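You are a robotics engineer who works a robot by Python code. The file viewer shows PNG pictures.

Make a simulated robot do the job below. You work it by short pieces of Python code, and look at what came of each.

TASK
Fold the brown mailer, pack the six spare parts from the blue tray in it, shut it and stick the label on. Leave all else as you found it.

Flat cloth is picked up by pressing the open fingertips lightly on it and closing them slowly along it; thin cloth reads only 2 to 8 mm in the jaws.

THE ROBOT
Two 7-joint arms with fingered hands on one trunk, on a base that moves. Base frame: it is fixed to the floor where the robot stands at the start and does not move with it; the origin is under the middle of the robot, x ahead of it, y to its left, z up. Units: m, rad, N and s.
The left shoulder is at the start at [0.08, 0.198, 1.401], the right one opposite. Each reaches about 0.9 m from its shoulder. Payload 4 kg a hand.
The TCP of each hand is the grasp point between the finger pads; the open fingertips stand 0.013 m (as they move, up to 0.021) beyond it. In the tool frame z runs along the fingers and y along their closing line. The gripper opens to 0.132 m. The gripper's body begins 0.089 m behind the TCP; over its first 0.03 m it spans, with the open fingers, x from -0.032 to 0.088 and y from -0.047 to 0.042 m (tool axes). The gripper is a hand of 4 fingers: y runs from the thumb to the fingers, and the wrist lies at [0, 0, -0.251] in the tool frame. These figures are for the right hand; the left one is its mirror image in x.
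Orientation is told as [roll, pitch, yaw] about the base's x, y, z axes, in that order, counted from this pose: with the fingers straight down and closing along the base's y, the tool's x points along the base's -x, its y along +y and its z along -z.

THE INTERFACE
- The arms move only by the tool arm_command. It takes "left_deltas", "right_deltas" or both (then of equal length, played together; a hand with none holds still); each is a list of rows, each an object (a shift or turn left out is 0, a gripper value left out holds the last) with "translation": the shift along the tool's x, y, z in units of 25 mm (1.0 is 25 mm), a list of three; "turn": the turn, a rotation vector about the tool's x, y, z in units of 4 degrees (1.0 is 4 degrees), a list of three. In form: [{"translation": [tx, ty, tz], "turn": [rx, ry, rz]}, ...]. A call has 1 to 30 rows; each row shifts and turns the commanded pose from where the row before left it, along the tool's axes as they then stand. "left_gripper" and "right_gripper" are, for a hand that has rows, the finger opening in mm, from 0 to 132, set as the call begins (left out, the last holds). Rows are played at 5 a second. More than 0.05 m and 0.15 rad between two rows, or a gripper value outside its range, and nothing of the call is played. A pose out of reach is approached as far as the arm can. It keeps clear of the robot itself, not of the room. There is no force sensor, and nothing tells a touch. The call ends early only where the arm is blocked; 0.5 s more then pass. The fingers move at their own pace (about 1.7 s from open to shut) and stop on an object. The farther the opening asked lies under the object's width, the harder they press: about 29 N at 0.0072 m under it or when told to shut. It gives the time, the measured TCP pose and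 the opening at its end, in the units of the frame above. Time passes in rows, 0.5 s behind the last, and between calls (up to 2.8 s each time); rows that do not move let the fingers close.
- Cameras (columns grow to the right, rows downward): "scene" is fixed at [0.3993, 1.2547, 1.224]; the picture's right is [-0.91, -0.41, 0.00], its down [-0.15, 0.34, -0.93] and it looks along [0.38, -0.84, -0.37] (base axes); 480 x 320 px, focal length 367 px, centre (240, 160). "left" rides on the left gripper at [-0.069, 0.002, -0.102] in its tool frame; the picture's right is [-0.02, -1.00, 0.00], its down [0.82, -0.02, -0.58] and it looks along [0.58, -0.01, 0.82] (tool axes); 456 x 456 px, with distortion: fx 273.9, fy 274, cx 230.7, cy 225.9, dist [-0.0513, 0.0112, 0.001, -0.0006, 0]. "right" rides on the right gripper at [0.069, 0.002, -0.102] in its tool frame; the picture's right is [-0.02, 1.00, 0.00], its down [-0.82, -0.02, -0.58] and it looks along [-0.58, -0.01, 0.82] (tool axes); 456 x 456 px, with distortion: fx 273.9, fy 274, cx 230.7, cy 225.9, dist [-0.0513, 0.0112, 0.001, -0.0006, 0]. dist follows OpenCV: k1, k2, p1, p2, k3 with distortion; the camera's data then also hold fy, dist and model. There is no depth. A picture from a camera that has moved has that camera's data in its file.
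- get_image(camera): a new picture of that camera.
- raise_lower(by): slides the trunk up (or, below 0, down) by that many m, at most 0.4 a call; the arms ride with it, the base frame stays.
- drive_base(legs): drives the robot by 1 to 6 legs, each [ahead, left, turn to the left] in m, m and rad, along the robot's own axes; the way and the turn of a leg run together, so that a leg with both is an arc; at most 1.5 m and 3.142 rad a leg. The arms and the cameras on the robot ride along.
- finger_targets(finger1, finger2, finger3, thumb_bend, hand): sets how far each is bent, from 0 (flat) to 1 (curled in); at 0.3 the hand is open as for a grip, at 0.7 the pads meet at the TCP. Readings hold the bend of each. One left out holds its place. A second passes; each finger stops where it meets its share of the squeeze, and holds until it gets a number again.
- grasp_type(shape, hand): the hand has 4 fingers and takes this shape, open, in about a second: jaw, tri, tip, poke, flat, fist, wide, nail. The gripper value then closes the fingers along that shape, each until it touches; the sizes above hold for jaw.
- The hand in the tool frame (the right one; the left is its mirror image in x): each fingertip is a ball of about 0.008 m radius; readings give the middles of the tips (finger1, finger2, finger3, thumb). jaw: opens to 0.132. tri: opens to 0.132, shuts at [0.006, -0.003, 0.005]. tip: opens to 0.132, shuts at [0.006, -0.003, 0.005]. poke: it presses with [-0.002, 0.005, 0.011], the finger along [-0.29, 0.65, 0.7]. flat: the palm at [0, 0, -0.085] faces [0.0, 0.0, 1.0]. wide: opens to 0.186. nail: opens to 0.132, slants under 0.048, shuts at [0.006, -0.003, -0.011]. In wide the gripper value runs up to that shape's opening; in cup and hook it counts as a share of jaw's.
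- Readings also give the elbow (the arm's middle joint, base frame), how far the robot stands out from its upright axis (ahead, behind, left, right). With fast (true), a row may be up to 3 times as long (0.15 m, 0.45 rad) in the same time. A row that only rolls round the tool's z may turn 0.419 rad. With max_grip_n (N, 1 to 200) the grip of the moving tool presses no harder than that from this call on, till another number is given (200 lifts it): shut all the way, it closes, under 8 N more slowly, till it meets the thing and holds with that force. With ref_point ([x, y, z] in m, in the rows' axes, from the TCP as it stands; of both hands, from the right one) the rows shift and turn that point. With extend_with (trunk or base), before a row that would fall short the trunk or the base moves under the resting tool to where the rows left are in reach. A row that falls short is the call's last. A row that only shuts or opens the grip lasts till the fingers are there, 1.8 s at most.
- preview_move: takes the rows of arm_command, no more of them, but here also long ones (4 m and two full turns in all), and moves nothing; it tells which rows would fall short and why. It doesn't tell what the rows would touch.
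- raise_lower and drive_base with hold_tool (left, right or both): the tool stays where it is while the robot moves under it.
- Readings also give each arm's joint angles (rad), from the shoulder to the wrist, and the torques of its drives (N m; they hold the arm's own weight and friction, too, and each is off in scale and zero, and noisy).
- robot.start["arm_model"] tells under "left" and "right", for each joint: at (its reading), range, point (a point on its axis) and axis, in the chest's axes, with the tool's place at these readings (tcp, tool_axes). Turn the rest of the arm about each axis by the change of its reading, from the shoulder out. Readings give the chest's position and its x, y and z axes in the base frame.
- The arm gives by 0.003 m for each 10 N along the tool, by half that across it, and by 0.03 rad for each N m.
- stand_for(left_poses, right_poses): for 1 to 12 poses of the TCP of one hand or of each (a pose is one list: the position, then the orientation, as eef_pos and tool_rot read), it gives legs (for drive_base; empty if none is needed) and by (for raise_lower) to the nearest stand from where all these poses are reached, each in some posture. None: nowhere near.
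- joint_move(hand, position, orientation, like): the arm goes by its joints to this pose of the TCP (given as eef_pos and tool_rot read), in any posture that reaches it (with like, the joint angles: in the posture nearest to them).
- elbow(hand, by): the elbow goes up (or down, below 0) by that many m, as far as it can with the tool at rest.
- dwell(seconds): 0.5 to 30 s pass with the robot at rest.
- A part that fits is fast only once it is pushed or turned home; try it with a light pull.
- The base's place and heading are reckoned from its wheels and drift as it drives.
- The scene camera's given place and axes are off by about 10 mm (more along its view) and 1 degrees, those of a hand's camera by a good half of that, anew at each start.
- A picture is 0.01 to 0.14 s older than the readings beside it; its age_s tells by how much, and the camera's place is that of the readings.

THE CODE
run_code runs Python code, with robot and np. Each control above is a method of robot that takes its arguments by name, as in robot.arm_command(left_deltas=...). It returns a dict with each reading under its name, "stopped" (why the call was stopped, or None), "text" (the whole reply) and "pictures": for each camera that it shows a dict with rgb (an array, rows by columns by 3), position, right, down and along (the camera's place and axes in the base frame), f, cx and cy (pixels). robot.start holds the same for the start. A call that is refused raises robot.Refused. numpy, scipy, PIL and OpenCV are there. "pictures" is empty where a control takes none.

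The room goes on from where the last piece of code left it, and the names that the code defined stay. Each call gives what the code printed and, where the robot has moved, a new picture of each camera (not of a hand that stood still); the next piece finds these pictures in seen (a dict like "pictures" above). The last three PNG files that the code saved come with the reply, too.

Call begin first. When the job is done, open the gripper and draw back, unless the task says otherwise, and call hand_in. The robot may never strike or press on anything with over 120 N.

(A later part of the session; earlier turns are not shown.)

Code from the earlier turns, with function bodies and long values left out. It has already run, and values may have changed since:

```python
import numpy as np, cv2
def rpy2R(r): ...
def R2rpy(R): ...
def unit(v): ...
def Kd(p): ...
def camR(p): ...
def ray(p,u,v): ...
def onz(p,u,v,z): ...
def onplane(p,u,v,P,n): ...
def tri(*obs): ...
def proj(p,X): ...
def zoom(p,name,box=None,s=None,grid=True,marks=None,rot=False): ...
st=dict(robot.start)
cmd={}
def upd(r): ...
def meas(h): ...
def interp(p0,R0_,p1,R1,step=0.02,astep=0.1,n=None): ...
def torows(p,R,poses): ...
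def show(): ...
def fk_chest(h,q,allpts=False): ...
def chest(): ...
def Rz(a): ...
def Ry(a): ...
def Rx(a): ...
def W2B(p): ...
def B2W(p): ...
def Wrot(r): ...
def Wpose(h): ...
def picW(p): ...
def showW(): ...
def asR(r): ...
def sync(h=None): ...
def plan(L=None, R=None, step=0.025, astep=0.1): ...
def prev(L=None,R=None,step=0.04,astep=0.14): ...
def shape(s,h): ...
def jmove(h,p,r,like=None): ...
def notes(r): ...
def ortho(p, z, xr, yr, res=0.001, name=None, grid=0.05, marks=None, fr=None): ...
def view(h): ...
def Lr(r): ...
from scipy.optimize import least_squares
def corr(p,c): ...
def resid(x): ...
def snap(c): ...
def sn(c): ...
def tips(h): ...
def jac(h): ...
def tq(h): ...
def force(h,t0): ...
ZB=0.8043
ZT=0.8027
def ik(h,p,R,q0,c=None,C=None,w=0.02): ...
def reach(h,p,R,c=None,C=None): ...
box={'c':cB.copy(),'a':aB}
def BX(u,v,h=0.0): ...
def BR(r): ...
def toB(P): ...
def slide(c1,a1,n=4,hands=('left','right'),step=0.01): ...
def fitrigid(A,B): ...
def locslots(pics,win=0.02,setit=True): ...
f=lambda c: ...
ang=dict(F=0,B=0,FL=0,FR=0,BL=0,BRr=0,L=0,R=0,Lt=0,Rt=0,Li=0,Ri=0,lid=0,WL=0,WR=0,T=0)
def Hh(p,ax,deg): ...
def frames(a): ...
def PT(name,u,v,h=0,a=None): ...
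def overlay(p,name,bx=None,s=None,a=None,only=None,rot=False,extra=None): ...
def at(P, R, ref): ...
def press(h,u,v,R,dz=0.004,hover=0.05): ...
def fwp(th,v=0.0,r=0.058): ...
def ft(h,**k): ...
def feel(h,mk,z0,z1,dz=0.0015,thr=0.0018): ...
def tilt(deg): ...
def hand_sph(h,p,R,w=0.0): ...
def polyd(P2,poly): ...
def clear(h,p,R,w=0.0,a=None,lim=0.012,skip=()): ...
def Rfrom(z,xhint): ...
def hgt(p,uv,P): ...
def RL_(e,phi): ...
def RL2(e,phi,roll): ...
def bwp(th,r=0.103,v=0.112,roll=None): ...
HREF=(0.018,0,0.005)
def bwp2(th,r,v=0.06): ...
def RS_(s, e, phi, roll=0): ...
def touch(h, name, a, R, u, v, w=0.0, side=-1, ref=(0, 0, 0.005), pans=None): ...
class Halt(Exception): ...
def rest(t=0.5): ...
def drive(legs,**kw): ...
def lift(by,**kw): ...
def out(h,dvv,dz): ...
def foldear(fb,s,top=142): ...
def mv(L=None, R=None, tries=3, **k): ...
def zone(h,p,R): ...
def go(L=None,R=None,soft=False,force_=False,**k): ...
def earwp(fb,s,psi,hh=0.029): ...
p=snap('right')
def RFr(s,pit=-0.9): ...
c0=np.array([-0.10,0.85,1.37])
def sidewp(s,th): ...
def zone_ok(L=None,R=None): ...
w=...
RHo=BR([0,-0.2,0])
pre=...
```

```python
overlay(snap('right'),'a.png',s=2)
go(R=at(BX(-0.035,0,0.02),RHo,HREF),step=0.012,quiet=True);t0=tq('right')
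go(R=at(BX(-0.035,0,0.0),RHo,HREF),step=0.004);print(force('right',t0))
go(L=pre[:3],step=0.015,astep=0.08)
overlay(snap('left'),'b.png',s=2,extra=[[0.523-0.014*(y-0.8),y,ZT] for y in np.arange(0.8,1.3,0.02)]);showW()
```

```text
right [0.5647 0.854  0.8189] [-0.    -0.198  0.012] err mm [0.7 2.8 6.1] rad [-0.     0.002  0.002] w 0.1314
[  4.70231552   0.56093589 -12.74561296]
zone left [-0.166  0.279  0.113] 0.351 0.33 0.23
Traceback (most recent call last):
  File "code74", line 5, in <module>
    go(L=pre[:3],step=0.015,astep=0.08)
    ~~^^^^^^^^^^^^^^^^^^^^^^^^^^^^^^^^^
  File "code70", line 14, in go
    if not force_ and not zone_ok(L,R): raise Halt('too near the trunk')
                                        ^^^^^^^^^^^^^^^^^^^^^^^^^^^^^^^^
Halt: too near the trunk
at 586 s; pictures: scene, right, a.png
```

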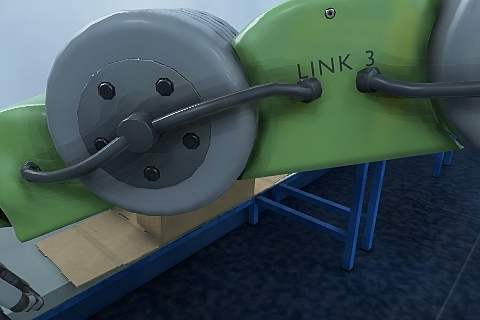

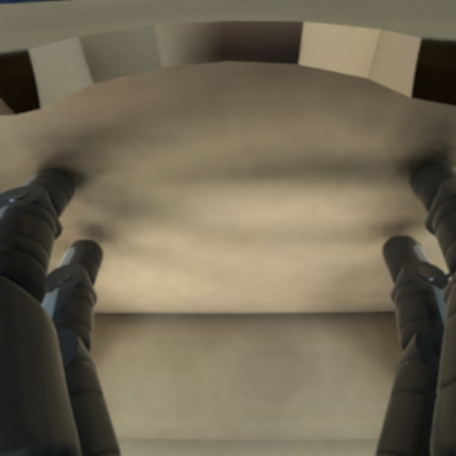

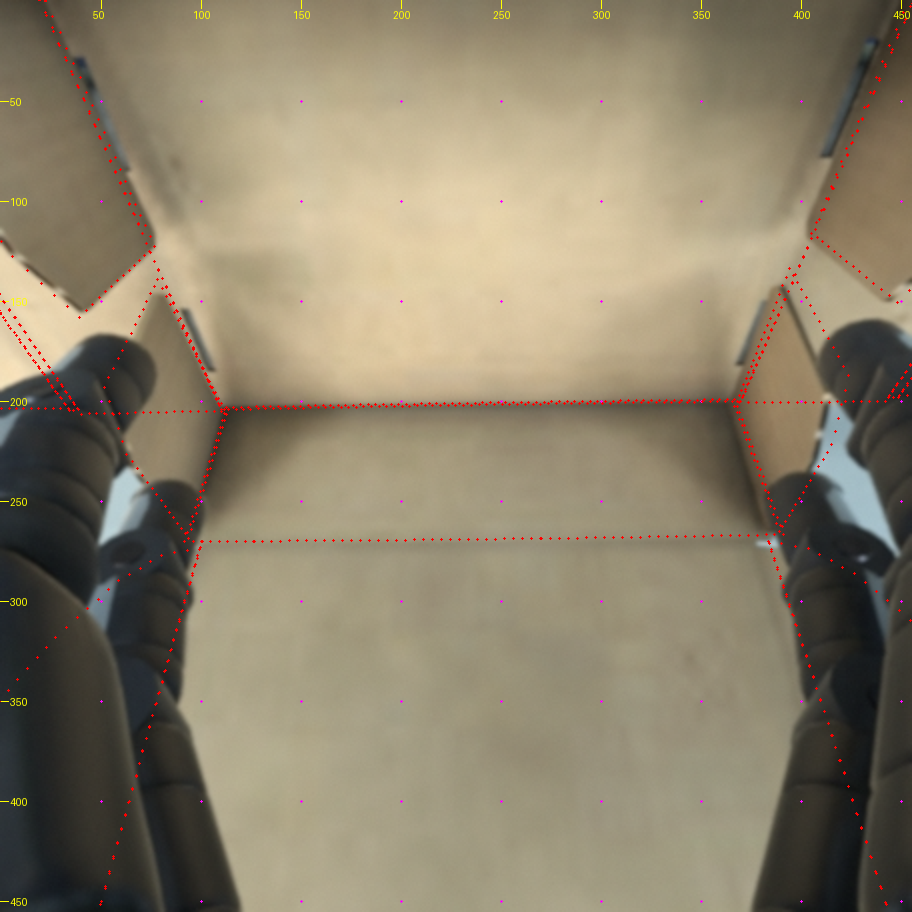

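```python
pre=[(BX(-0.16,0.33,-0.01),None),(BX(-0.145,0.22,-0.055),BR(Rz(-0.7)@RFr(1,-0.7))),(BX(-0.125,0.187,-0.058),BR(RFr(1,-0.95)))]
print(zone_ok(L=pre));o_=plan(L=pre)['left']
print([clear('left',*w,lim=0.01) for w in o_[::2]])
if prev(L=pre):
    go(L=pre,step=0.015,astep=0.08)
    overlay(snap('left'),'b.png',s=2,extra=[[0.523-0.014*(y-0.8),y,ZT] for y in np.arange(0.8,1.3,0.02)]);showW()
```

```text
zone left [-0.132  0.199 -0.057] 0.265 0.02 0.46
False
[{}, {}, {}, {}, {}, {}, {}, {}, {}, {}, {}, {}, {}, {}, {}, {}, {}, {}, {}]
every row is in reach
zone left [-0.132  0.199 -0.057] 0.265 0.02 0.46
Traceback (most recent call last):
  File "code75", line 6, in <module>
    go(L=pre,step=0.015,astep=0.08)
    ~~^^^^^^^^^^^^^^^^^^^^^^^^^^^^^
  File "code70", line 14, in go
    if not force_ and not zone_ok(L,R): raise Halt('too near the trunk')
                                        ^^^^^^^^^^^^^^^^^^^^^^^^^^^^^^^^
Halt: too near the trunk
at 586 s; pictures: scene
```

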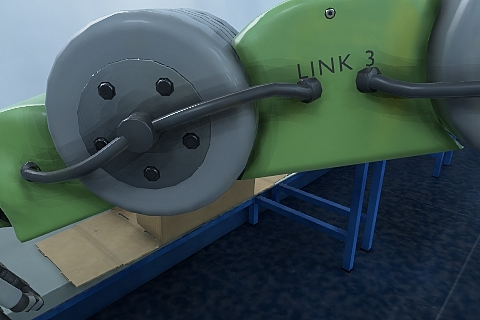

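```python
pre=[(BX(-0.16,0.33,-0.01),None),(BX(-0.135,0.22,-0.058),BR(Rz(-0.7)@RFr(1,-0.7))),(BX(-0.10,0.187,-0.058),BR(RFr(1,-0.95)))]
print([clear('left',*w,lim=0.008) for w in plan(L=pre)['left'][-12:]])
go(L=pre[:2],step=0.015,astep=0.08);showW()
overlay(snap('left'),'b.png',s=2,extra=[[0.523-0.014*(y-0.8),y,ZT] for y in np.arange(0.8,1.3,0.02)])
go(L=pre[2:],step=0.01,astep=0.08);showW()
go(L=[sidewp(1,t) for t in(-10,0,10,20,30,38,45)],step=0.008);showW()
overlay(snap('scene'),'a.png',(0,60,320,320),s=4,a=dict(L=45))
```

```text
[{}, {}, {}, {}, {}, {}, {}, {}, {}, {}, {}, {}]
left [0.445  1.0709 0.7473] [-0.006  0.698  2.447] err mm [-0.2  0.8  1. ] rad [ 0.005 -0.001 -0.001] w 0.0
left [0.445  1.0709 0.7473] [-0.006  0.698  2.447] w 0.0 q [0.26, -0.162, 0.4, 1.068, 1.0, -1.147, -2.524]
right [0.5651 0.8541 0.8192] [ 0.001 -0.197  0.014] w 0.1316 q [-0.298, 0.56, 0.351, 0.468, 0.34, -1.407, -0.855]
base [-0.074  0.886] 0.011 chest z 1.3764 t 595.3
left [0.4831 1.037  0.7477] [-0.005  0.954 -3.133] err mm [ 2.6 -0.4  1.4] rad [ 0.003 -0.004  0.003] w 0.0
left [0.4831 1.037  0.7477] [-0.005  0.954 -3.133] w 0.0 q [-0.187, -0.211, 0.305, 1.066, -0.546, -0.307, -0.782]
right [0.5652 0.8542 0.8193] [ 0.    -0.197  0.014] w 0.1318 q [-0.298, 0.56, 0.349, 0.468, 0.339, -1.405, -0.855]
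base [-0.074  0.886] 0.011 chest z 1.3764 t 598.4
left [0.4991 1.0593 0.8076] [1.000e-03 9.400e-01 2.883e+00] err mm [-0.   1.3  1. ] rad [-0.001 -0.002 -0.002] w 0.0
left [0.4991 1.0593 0.8076] [1.000e-03 9.400e-01 2.883e+00] w 0.0 q [0.077, -0.318, 0.501, 1.168, 0.745, -0.597, -2.159]
right [0.5669 0.8541 0.8193] [-0.001 -0.207  0.005] w 0.1318 q [-0.298, 0.553, 0.356, 0.475, 0.333, -1.403, -0.846]
base [-0.074  0.886] 0.011 chest z 1.3763 t 601.4
at 601 s; pictures: scene, left, b.png, a.png
```

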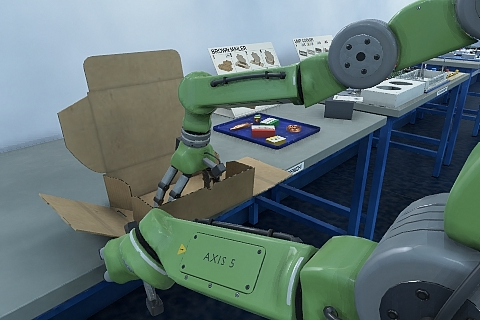

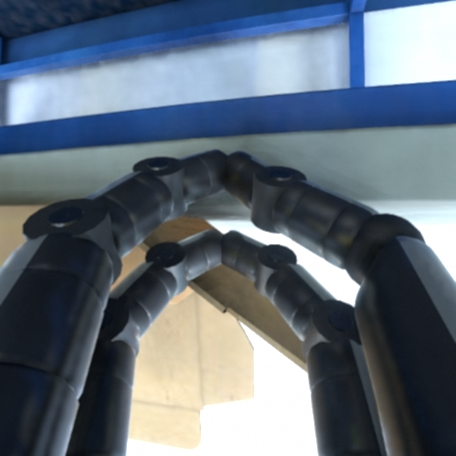

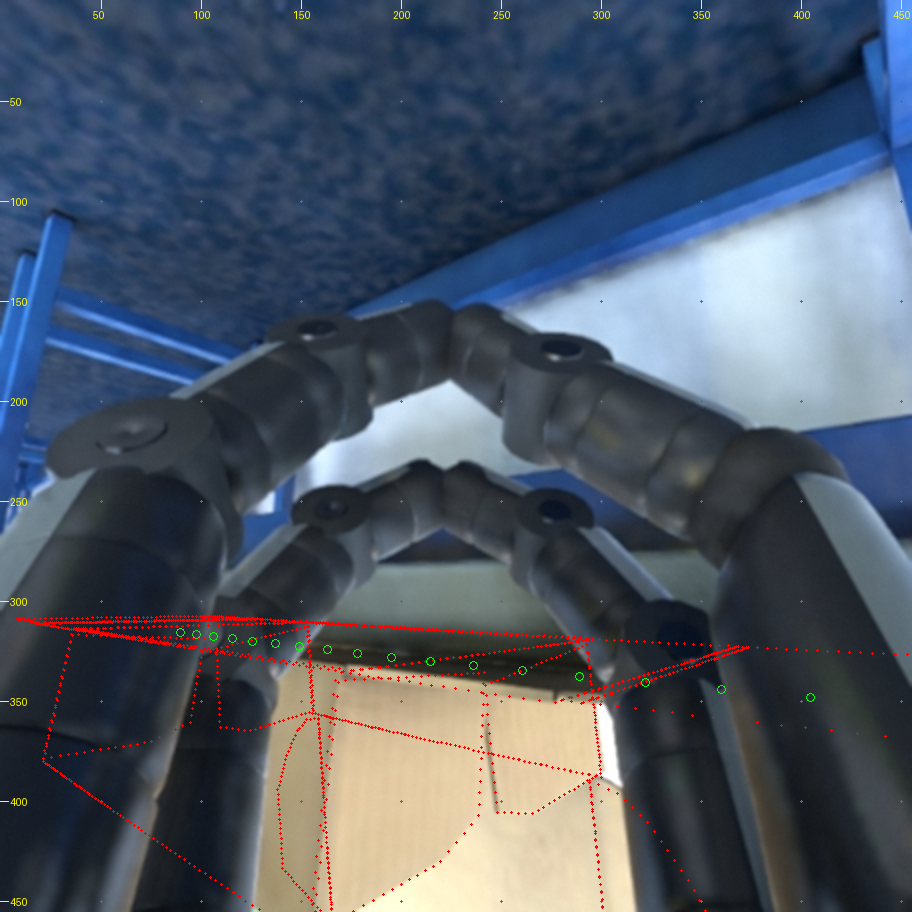

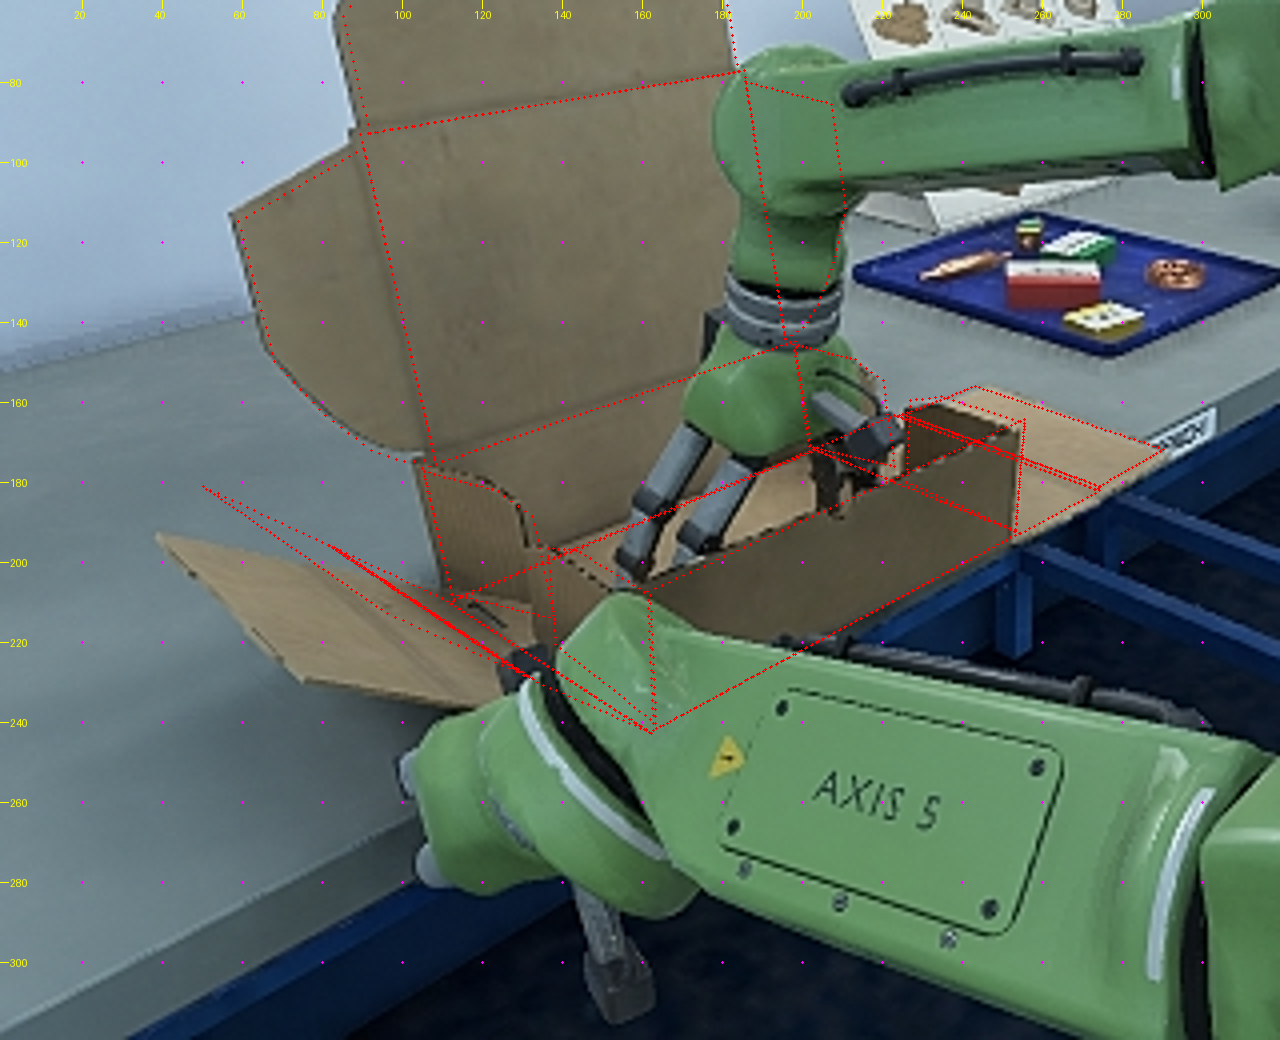

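```python
go(L=[sidewp(1,t) for t in(52,60,68,75,83,90)],step=0.008);showW()
overlay(snap('scene'),'a.png',(0,60,320,320),s=4,a=dict(L=90))
```

```text
left [0.5098 1.0226 0.854 ] [1.000e-03 9.020e-01 2.544e+00] err mm [1.5 2.6 1.5] rad [-0.002 -0.001  0.003] w 0.0
left [0.5098 1.0226 0.854 ] [1.000e-03 9.020e-01 2.544e+00] w 0.0 q [0.127, -0.244, 0.562, 1.19, 1.021, -1.058, -2.309]
right [0.5665 0.8542 0.819 ] [ 0.    -0.203  0.009] w 0.1313 q [-0.298, 0.553, 0.356, 0.475, 0.333, -1.403, -0.85]
base [-0.074  0.886] 0.011 chest z 1.3763 t 604.2
at 604 s; pictures: scene, left, a.png
```

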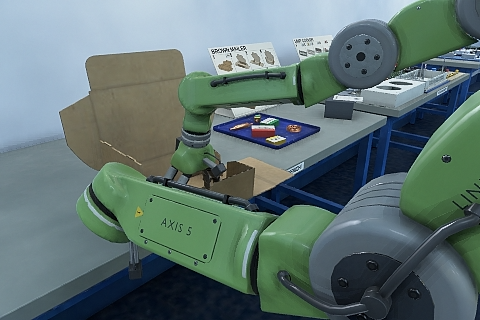

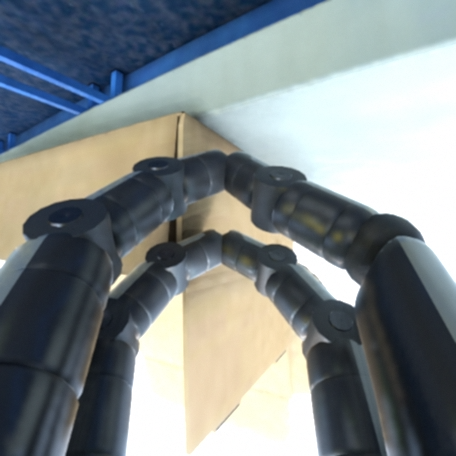

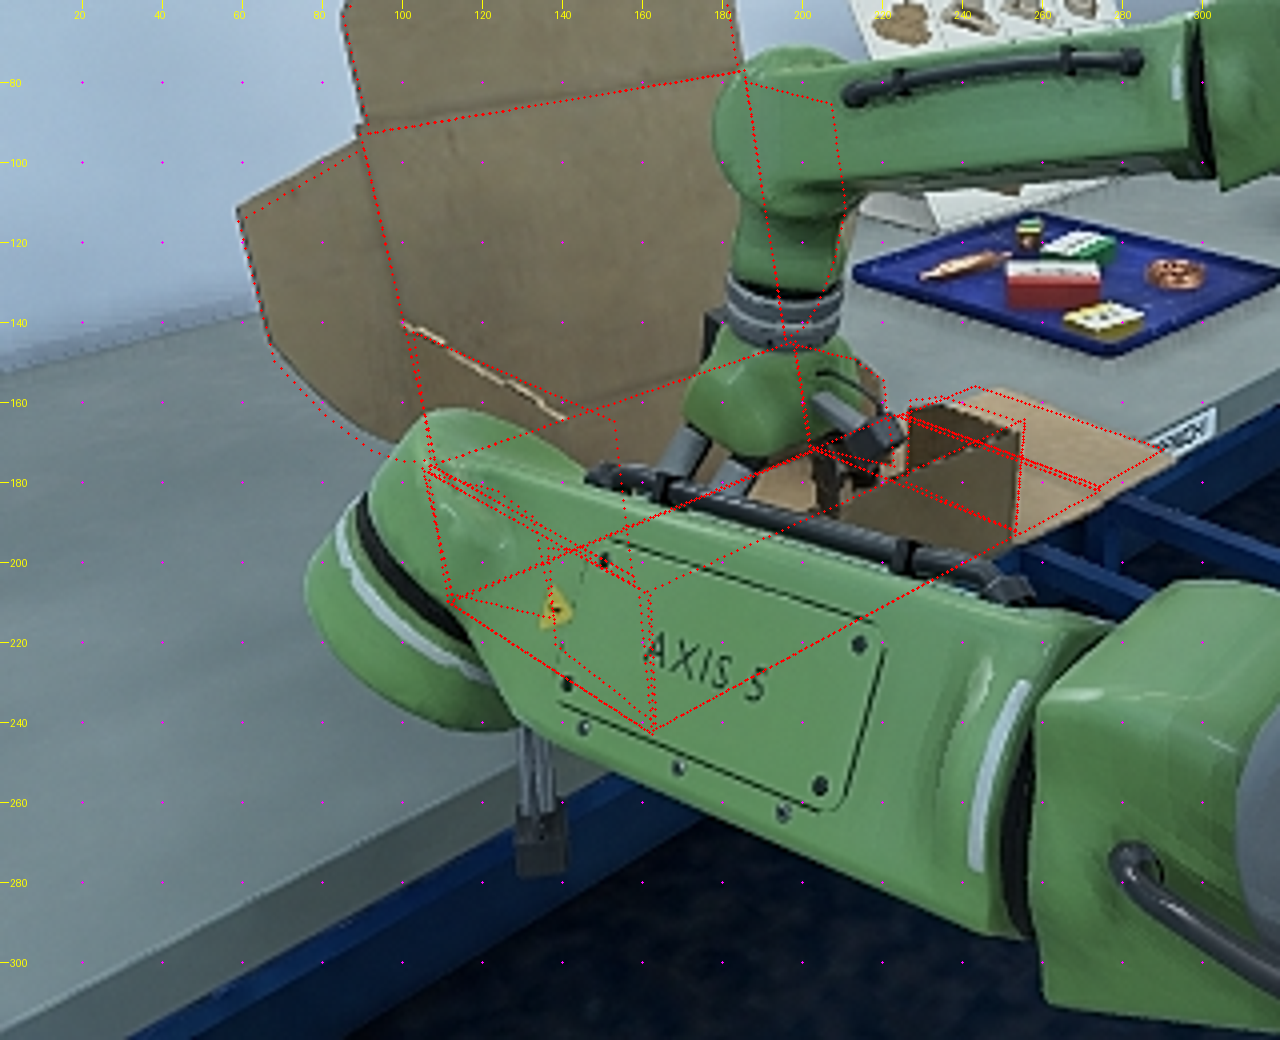

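```python
go(L=[sidewp(1,t) for t in(93,83,70,58,46,38)],step=0.01)
w=cmd['left'];go(L=[(w[0]+BR(np.eye(3))@np.array([-0.035,0.0,0.0]),None),(BX(-0.15,0.2,0.08),BR(RFr(1,-0.4))),(BX(-0.14,0.2,0.15),BR(RFr(1,0)))],step=0.012,astep=0.07)
go(R=at(BX(-0.035,0,0.13),RHo,HREF),step=0.012)
go(R=(BX(-0.02,0.0,0.15),BR([0,0.05,0])));shape('wide','right');rest()
p=snap('right');overlay(p,'a.png',s=2,a=dict(L=50))
overlay(snap('scene'),'b.png',(0,60,320,320),s=4,a=dict(L=50))
```

```text
zone left [-0.073  0.177  0.044] 0.342 0.12 0.37
Traceback (most recent call last):
  File "code78", line 2, in <module>
    go(L=[sidewp(1,t) for t in(93,83,70,58,46,38)],step=0.01)
    ~~^^^^^^^^^^^^^^^^^^^^^^^^^^^^^^^^^^^^^^^^^^^^^^^^^^^^^^^
  File "code70", line 14, in go
    if not force_ and not zone_ok(L,R): raise Halt('too near the trunk')
                                        ^^^^^^^^^^^^^^^^^^^^^^^^^^^^^^^^
Halt: too near the trunk
at 604 s; pictures: none, as the robot has not moved
```

```python
go(L=[sidewp(1,t) for t in(93,83,70,58,46,38)],step=0.01,force_=True)
w=cmd['left'];pl=[(w[0]+BR(np.eye(3))@np.array([-0.03,0.0,0.0]),BR(RFr(1,-0.75))),(BX(-0.14,0.2,0.07),BR(RFr(1,-0.3))),(BX(-0.14,0.2,0.15),BR(RFr(1,0)))]
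print([clear('left',*w,a=dict(L=50),lim=0.005) for w in plan(L=pl)['left']])
go(L=pl,step=0.012,astep=0.07)
go(R=at(BX(-0.035,0,0.13),RHo,HREF),step=0.012)
go(R=(BX(-0.02,0.0,0.15),BR([0,0.05,0])));shape('wide','right');rest()
p=snap('right');overlay(p,'a.png',s=2,a=dict(L=50))
overlay(snap('scene'),'b.png',(0,60,320,320),s=4,a=dict(L=50))
```

```text
left [0.4971 1.0588 0.7994] [-0.007  0.943  2.933] err mm [1.3 1.3 0.6] rad [ 0.004 -0.001  0.001] w 0.0
[{}, {}, {}, {}, {}, {}, {}, {}, {}, {}, {}, {}]
zone left [-0.095  0.207 -0.006] 0.294 -0.02 0.42
Traceback (most recent call last):
  File "code79", line 5, in <module>
    go(L=pl,step=0.012,astep=0.07)
    ~~^^^^^^^^^^^^^^^^^^^^^^^^^^^^
  File "code70", line 14, in go
    if not force_ and not zone_ok(L,R): raise Halt('too near the trunk')
                                        ^^^^^^^^^^^^^^^^^^^^^^^^^^^^^^^^
Halt: too near the trunk
at 606 s; pictures: scene, left
```

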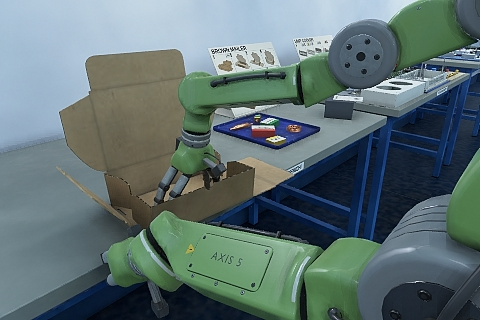

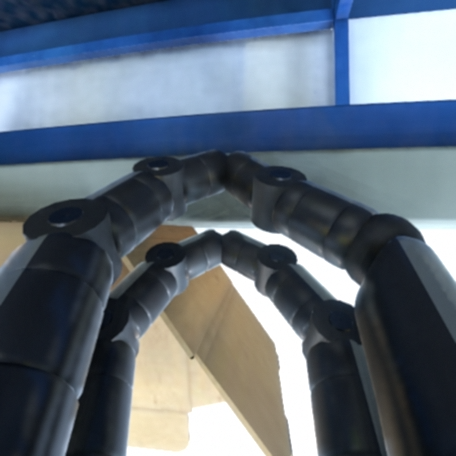

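```python
def zone_ok(L=None,R=None):
    out_=plan(L,R,0.02,0.1);ok=True
    for h in out_:
        r0,_=zone(h,*cmd[h])
        for p,Rm in out_[h]:
            rho,q1=zone(h,p,Rm);dz=st['chest position'][2]-(p[2]-0.251*Rm[2,2]);need=np.interp(q1,[-0.45,0.0],[0.27,0.355])
            if rho<need and np.hypot(rho,dz)<0.495 and rho<r0-0.002: print('zone',h,toB(p).round(3),round(rho,3),round(q1,2),round(dz,2));ok=False;break
    return ok
go(L=pl,step=0.012,astep=0.07)
go(R=at(BX(-0.035,0,0.13),RHo,HREF),step=0.012)
go(R=(BX(-0.02,0.0,0.15),BR([0,0.05,0])));shape('wide','right');rest()
p=snap('right');overlay(p,'a.png',s=2,a=dict(L=50))
overlay(snap('scene'),'b.png',(0,60,320,320),s=4,a=dict(L=50))
```

```text
left [0.4414 1.0515 0.9559] [-2.000e-03  5.000e-03 -3.124e+00] err mm [1.  1.5 1.6] rad [ 0.002 -0.005  0.008] w 0.0
right [0.563  0.8519 0.9426] [ 0.    -0.2    0.009] err mm [-1.   0.6 -0.2] rad [ 0.    -0.    -0.001] w 0.1315
right [0.5628 0.8523 0.9561] [0.001 0.05  0.007] err mm [0.4 1.1 1.8] rad [ 0.001  0.    -0.003] w 0.1315
at 616 s; pictures: scene, right, left, a.png, b.png
```

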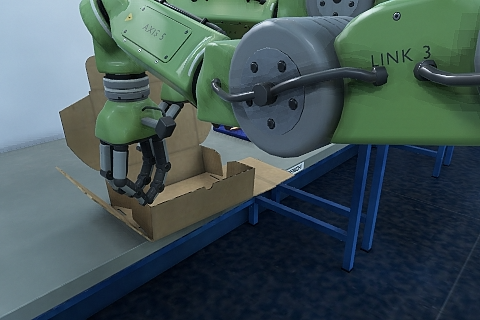

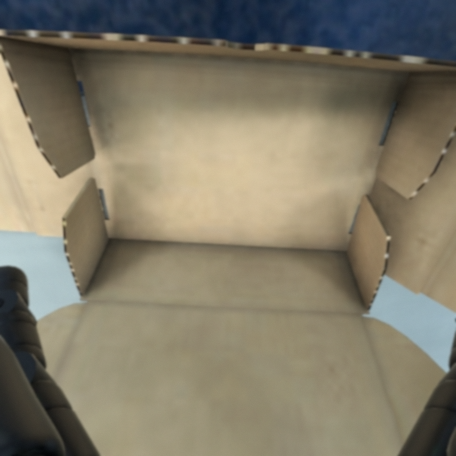

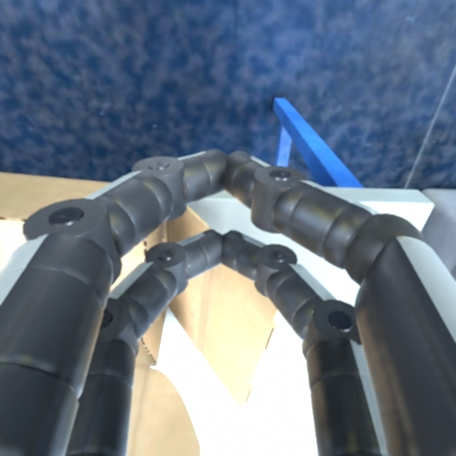

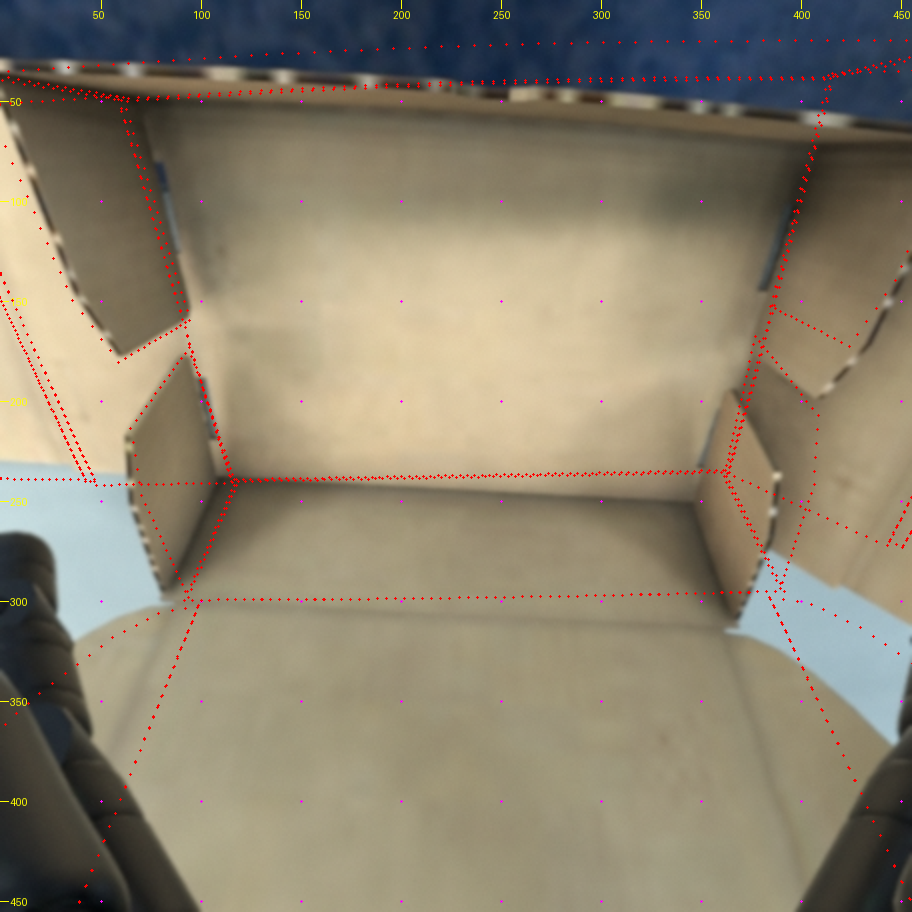

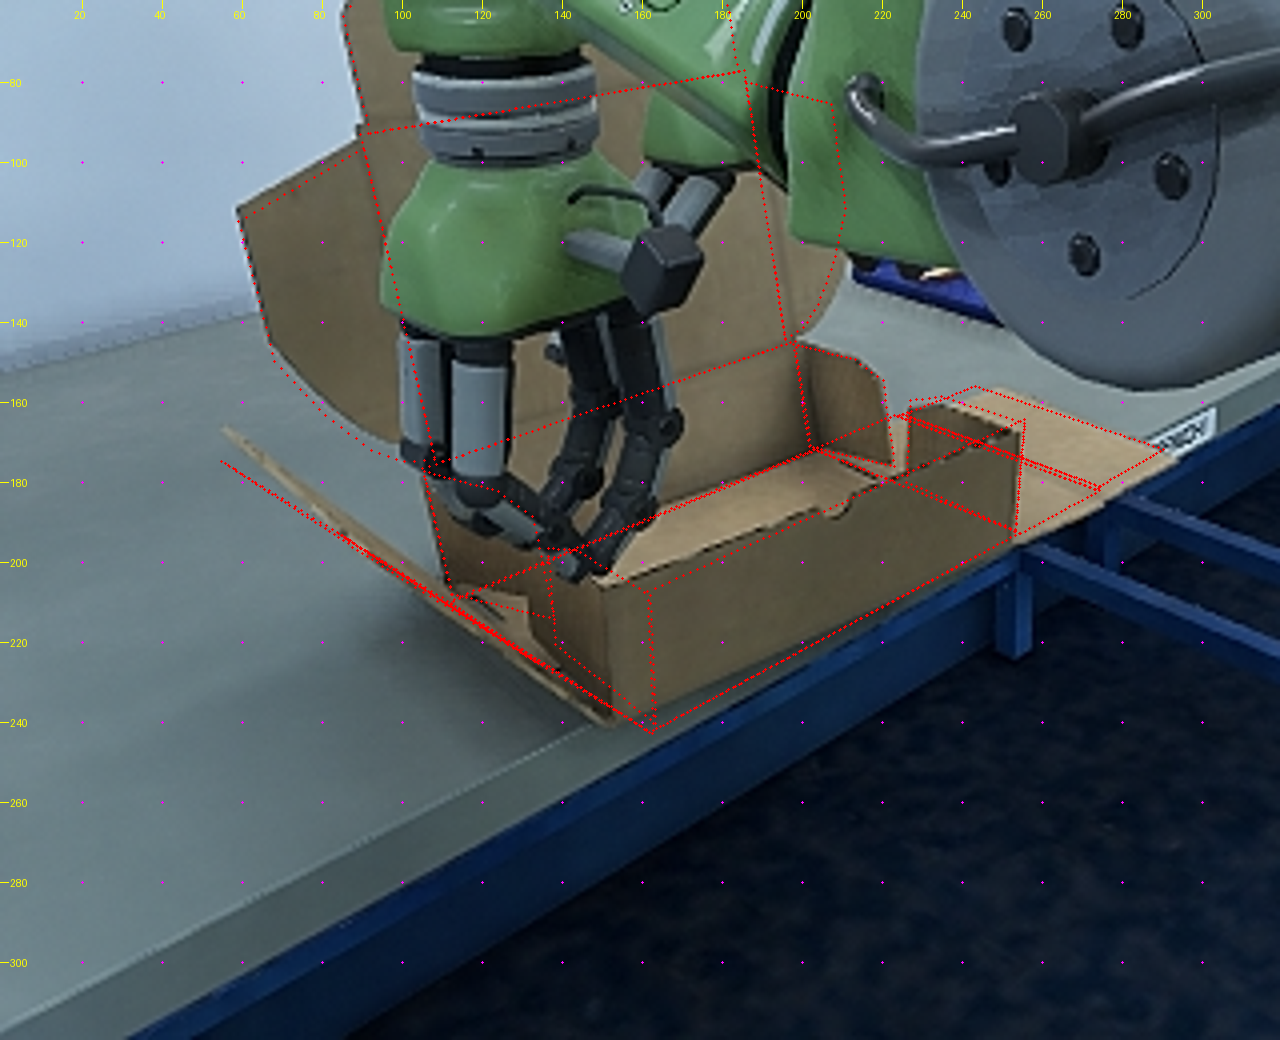

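```python
def fit(obs,free=(),pose=True):
    # obs: (pic,(u,v) pixel,panel,(flat u, flat v))
    c0,a0,an0=box['c'].copy(),box['a'],dict(ang)
    def f(x):
        if pose: box['c']=c0+x[:2];box['a']=a0+x[2]
        a=dict(an0);a.update({k:an0[k]+x[3+i] for i,k in enumerate(free)});M=frames(a);r=[]
        for p,uv,n,q in obs: r+=list(proj(p,BX(*(M[n]@np.array([q[0],q[1],0,1]))[:3]))[0]-uv)
        return np.r_[r,x[3:]*0.01,x[:3]*1e-3]
    s_=least_squares(f,np.zeros(3+len(free)),x_scale=[.001,.001,.01]+[1]*len(free));f(s_.x)
    for i,k in enumerate(free): ang[k]=round(an0[k]+s_.x[3+i],1)
    print('box',box['c'].round(4),round(box['a'],4),{k:ang[k] for k in free},'res',s_.fun[:2*len(obs)].round(1))
def corners(p,br,bl,fr=None,fl=None):
    o=[(p,br,'base',(0.091,-0.135)),(p,bl,'base',(0.091,0.135))]
    if fr: o.append((p,fr,'base',(-0.091,-0.135)))
    if fl: o.append((p,fl,'base',(-0.091,0.135)))
    return o
ang['L']=52
fit(corners(p,(109,239),(348,250),(73,53),(408,71)))
overlay(p,'a.png',s=2)
shape('jaw','right')
go(R=[(BX(-0.12,-0.18,0.15),BR([0,0,0]))],rg=0,step=0.02)
drive([[0,-0.10,0]])
LHo=BR(Lr([0,-0.2,0]));LREF=(-0.018,0,0.005)
mv(L=at(BX(-0.035,0.0,0.135),LHo,LREF),lg=132,step=0.015)
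overlay(snap('left'),'b.png',s=2);showW()
```

```text
box [0.5938 0.8494] -0.068 {} res [ 2.1  1.1  0.1  0.7 -1.9 -1.3  0.3  0.7]
right [0.4612 0.679  0.9554] [-0.001  0.002 -0.064] err mm [-0.6  1.   1.1] rad [-0.001  0.002  0.004] w 0.0479
left [0.5753 0.8484 0.9489] [-0.005  0.2    3.076] err mm [-0.2 -2.3  1.1] rad [ 0.005 -0.     0.003] w 0.1314
left [0.5753 0.8484 0.9489] [-0.005  0.2    3.076] w 0.1314 q [-0.264, 0.372, 0.81, 0.531, 0.538, -1.833, -0.812]
right [0.4621 0.5812 0.9546] [ 0.     0.003 -0.064] w 0.0 q [0.031, -0.103, 1.21, 0.721, 0.841, -2.302, -0.681]
base [-0.077  0.786] 0.015 chest z 1.3764 t 626.1
at 626 s; pictures: scene, right, left, a.png, b.png
```

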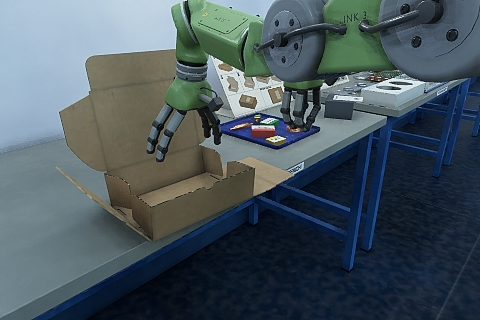

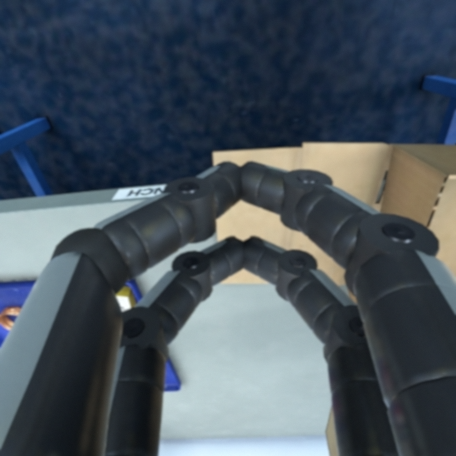

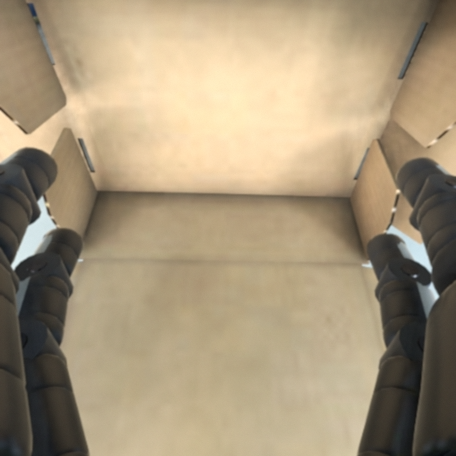

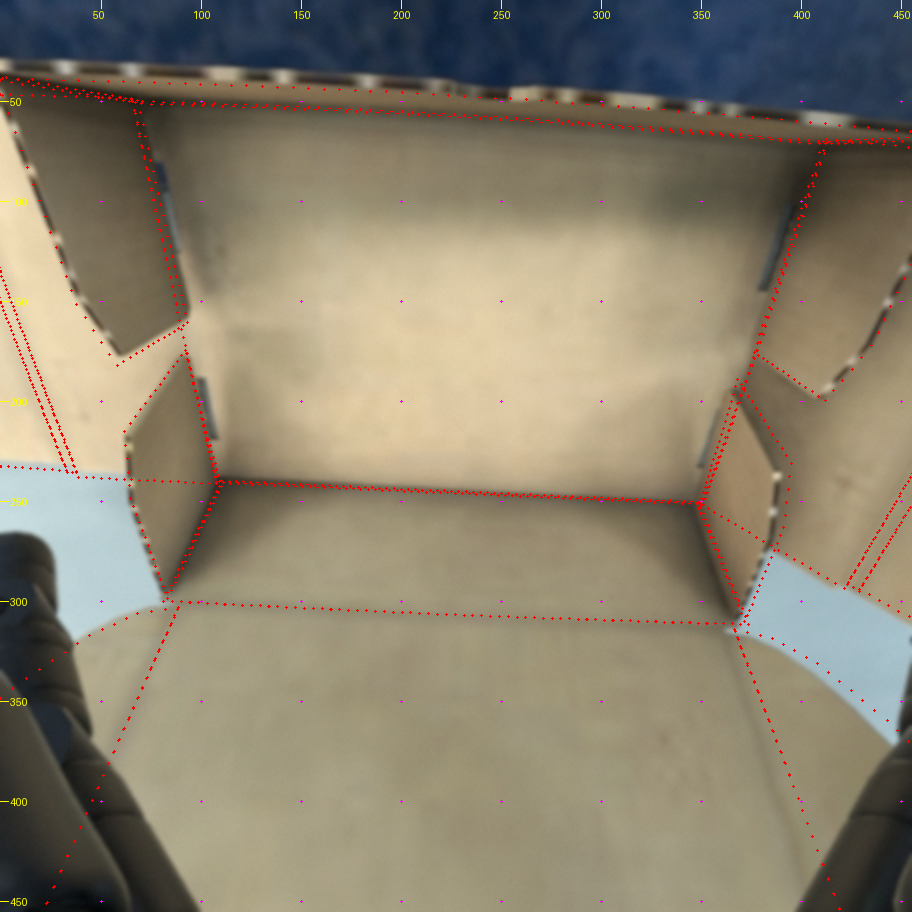

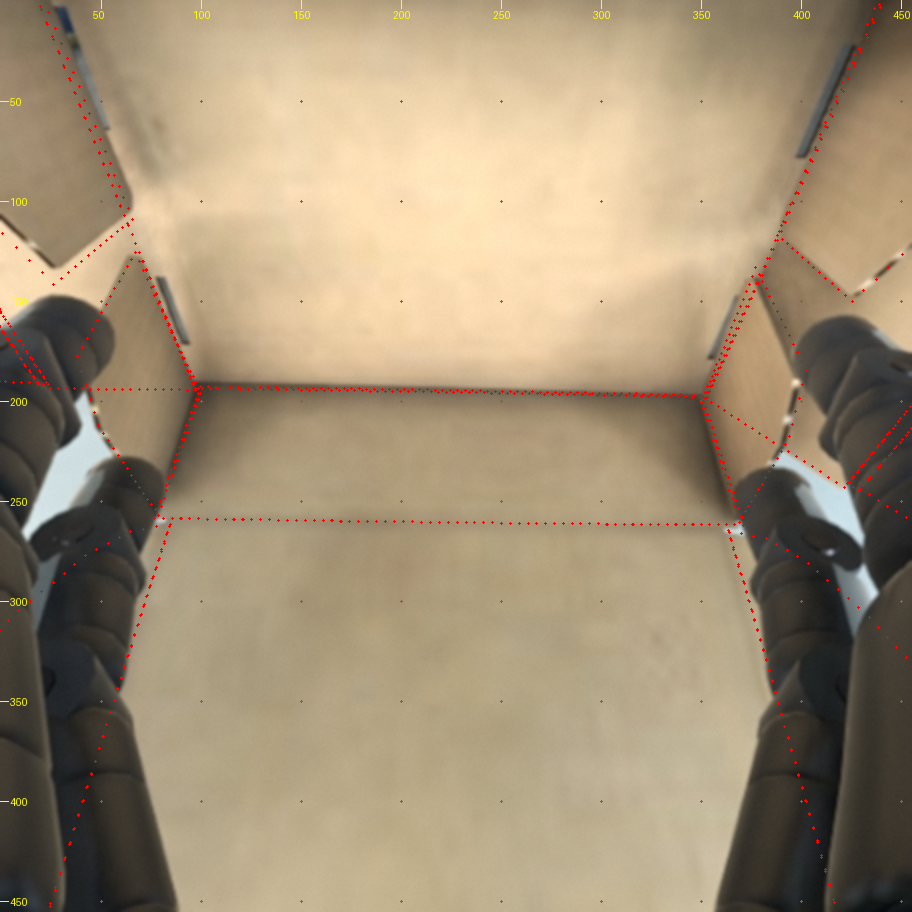

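```python
go(L=[at(BX(-0.035,-0.025,0.12),LHo,LREF),at(BX(-0.035,-0.025,0.02),LHo,LREF)],step=0.012,quiet=True);t0=tq('left')
go(L=at(BX(-0.035,-0.025,-0.003),LHo,LREF),step=0.004);print(force('left',t0))
pre=[(BX(-0.15,-0.22,0.05),BR(RFr(-1,-0.2))),(BX(-0.15,-0.2,-0.055),BR(RFr(-1,-0.6))),(BX(-0.10,-0.187,-0.058),BR(RFr(-1,-0.95)))]
print([c for c in[clear('right',*w,lim=0.008) for w in plan(R=pre)['right']] if c])
arc=[sidewp(-1,t) for t in(-10,0,10,20,30,38,45,52,60,68,75,83,90,93)]
print([clear('right',*w,a=dict(R=90),lim=0.004,skip=('R','Rt','Ri')) for w in arc])
if prev(R=pre+arc):
    go(R=pre,step=0.015,astep=0.08)
    go(R=arc,step=0.008)
    overlay(snap('scene'),'a.png',(0,60,320,320),s=4,a=dict(R=90))
    go(R=[sidewp(-1,t) for t in(83,70,58,46,38)],step=0.01,force_=True);showW()
```

```text
left [0.5738 0.823  0.8176] [0.    0.199 3.074] err mm [-0.1 -2.7  7.8] rad [0.    0.001 0.   ] w 0.1309
[  5.24091848  -1.45944969 -14.3035637 ]
[]
[{}, {}, {}, {}, {}, {}, {}, {}, {}, {}, {}, {}, {'FR': ('fing1', 4)}, {'F': ('fing1', 2), 'FR': ('fing1', 0)}]
every row is in reach
right [0.4825 0.6672 0.7462] [-0.006 -0.952 -0.067] err mm [ 1.2 -2.4 -0.1] rad [-0.004 -0.002 -0.004] w 0.0
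right [0.5114 0.6853 0.8523] [ 0.004 -0.905  0.543] err mm [ 1.  -3.7 -1.2] rad [ 0.005 -0.003  0.003] w 0.0
right [0.4959 0.6469 0.799 ] [-0.001 -0.944  0.147] err mm [ 0.5 -1.7  0.2] rad [-0.    -0.001  0.   ] w 0.0
left [0.5771 0.8232 0.8179] [1.000e-03 2.020e-01 3.072e+00] w 0.1307 q [-0.305, 0.656, 0.297, 0.368, 0.325, -1.325, -0.96]
right [0.4959 0.6469 0.799 ] [-0.001 -0.944  0.147] w 0.0 q [-0.082, -0.431, 0.689, 1.012, 0.223, -0.379, -1.627]
base [-0.077  0.786] 0.015 chest z 1.3768 t 644.8
at 645 s; pictures: scene, right, left, a.png
```

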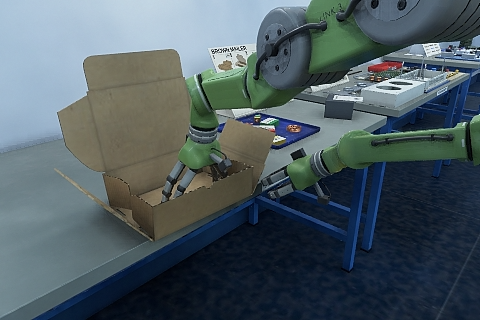

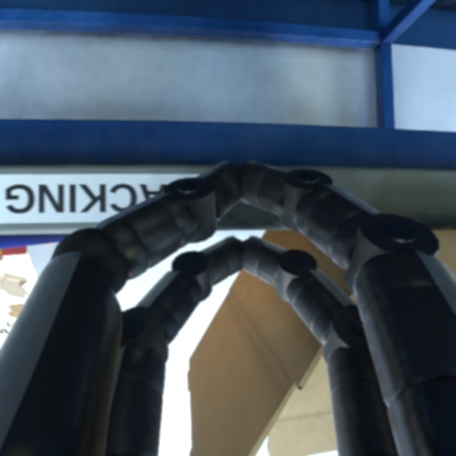

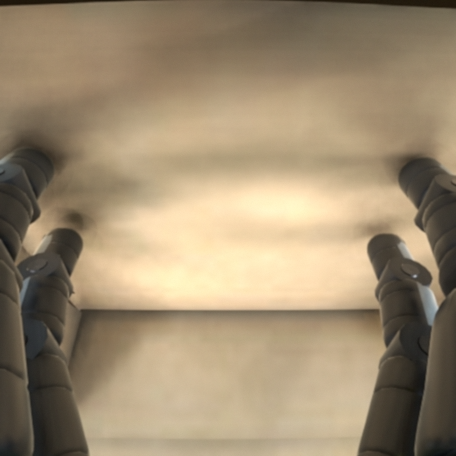

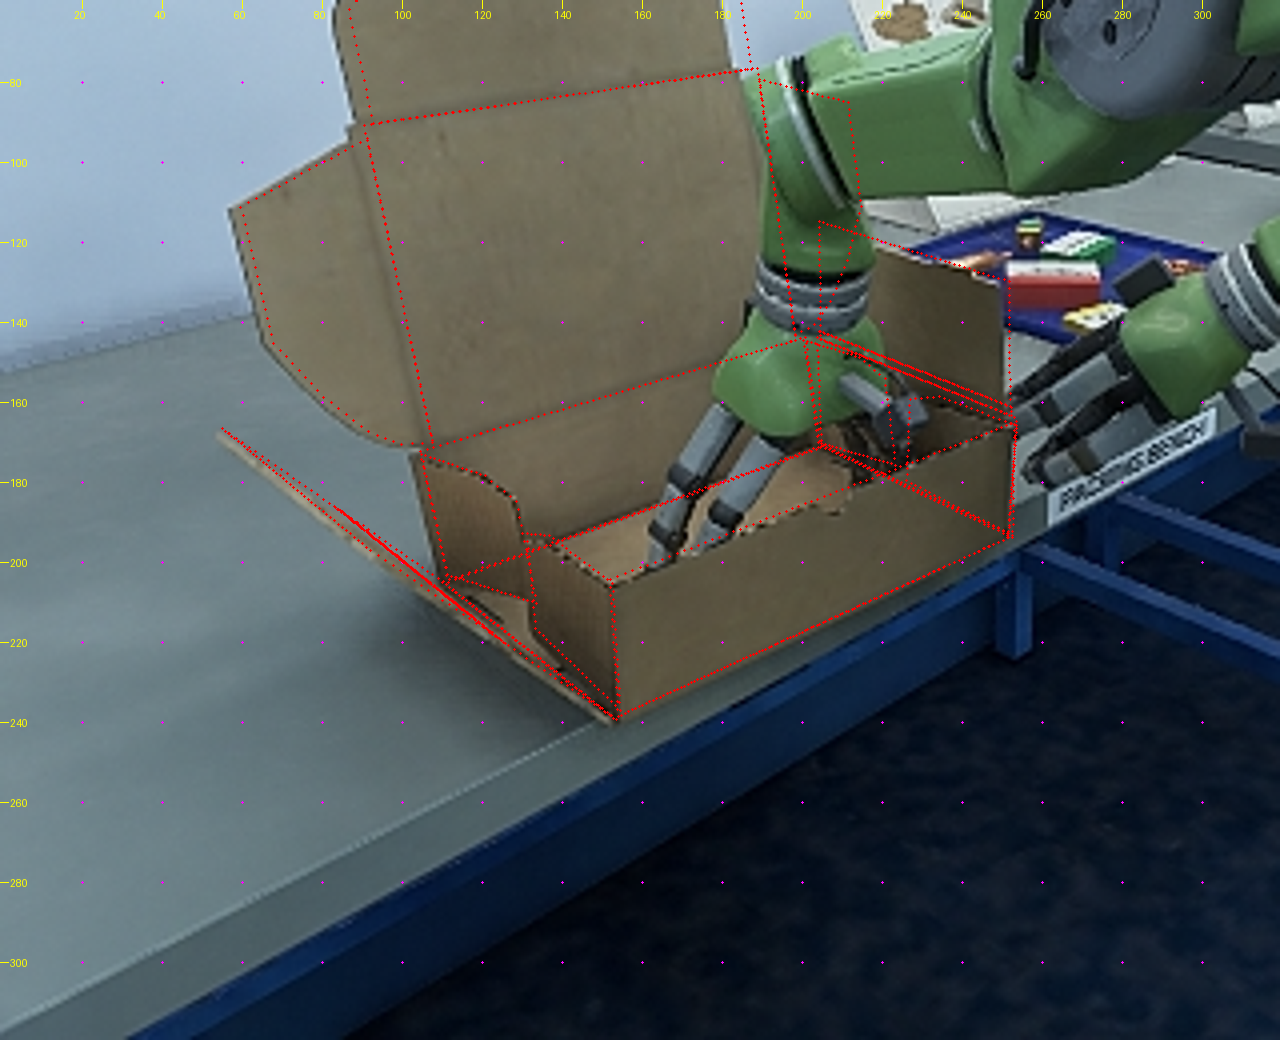

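```python
ang.update(R=52,B=80)
w=cmd['right'];pl=[(w[0]+BR(np.eye(3))@np.array([-0.03,0.0,0.0]),BR(RFr(-1,-0.75))),(BX(-0.14,-0.2,0.07),BR(RFr(-1,-0.3))),(BX(-0.14,-0.2,0.15),BR(RFr(-1,0)))]
go(R=pl,step=0.012,astep=0.07)
go(L=at(BX(-0.035,-0.025,0.135),LHo,LREF),step=0.012)
go(L=[(BX(-0.10,0.08,0.2),BR(Lr([0,0,0]))),(BX(-0.17,0.30,0.2),BR([0,0,-2.2]))],R=[(BX(-0.16,-0.12,0.15),BR([0,0,0.8])),(BX(-0.19,-0.1,0.15),BR([0,0,1.57]))],lg=0,rg=50,step=0.015)
lift(0.03);drive([[0.13,0.05,0]]);showW()
mv(R=(BX(-0.096,-0.04,0.125),BR([0,0,np.pi/2])),step=0.012)
overlay(snap('right'),'a.png',s=2)
```

```text
right [0.4418 0.6576 0.9543] [-0.003 -0.002 -0.072] err mm [ 1.2 -1.8 -0. ] rad [-0.003 -0.002 -0.004] w 0.0
left [0.5733 0.8239 0.9493] [-2.000e-03  2.000e-01  3.074e+00] err mm [-0.5 -1.8  1.5] rad [ 0.002 -0.     0.001] w 0.1306
left [0.4427 1.1596 1.0043] [ 0.005  0.    -2.27 ] err mm [-1.9 -0.6 -0. ] rad [-0.003 -0.004 -0.002] w 0.0003
right [0.3985 0.7602 0.9558] [-0.004  0.004  1.493] err mm [ 1.  -2.3  1.5] rad [-0.004 -0.004 -0.009] w 0.0501
left [0.568  1.2104 1.0362] [ 5.000e-03  1.000e-03 -2.266e+00] w 0.0003 q [0.363, -0.021, 1.396, 0.461, 0.857, -2.32, -0.222]
right [0.5241 0.8131 0.9855] [-0.004  0.006  1.496] w 0.0499 q [-0.403, -0.248, 1.288, 0.803, 0.857, -2.332, -1.789]
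base [0.046 0.835] 0.022 chest z 1.4068 t 663.3
right [0.4966 0.817  0.928 ] [5.000e-03 1.000e-03 1.508e+00] err mm [ 1.3  1.  -1.3] rad [-0.001  0.005  0.005] w 0.0499
at 666 s; pictures: scene, right, left, a.png
```

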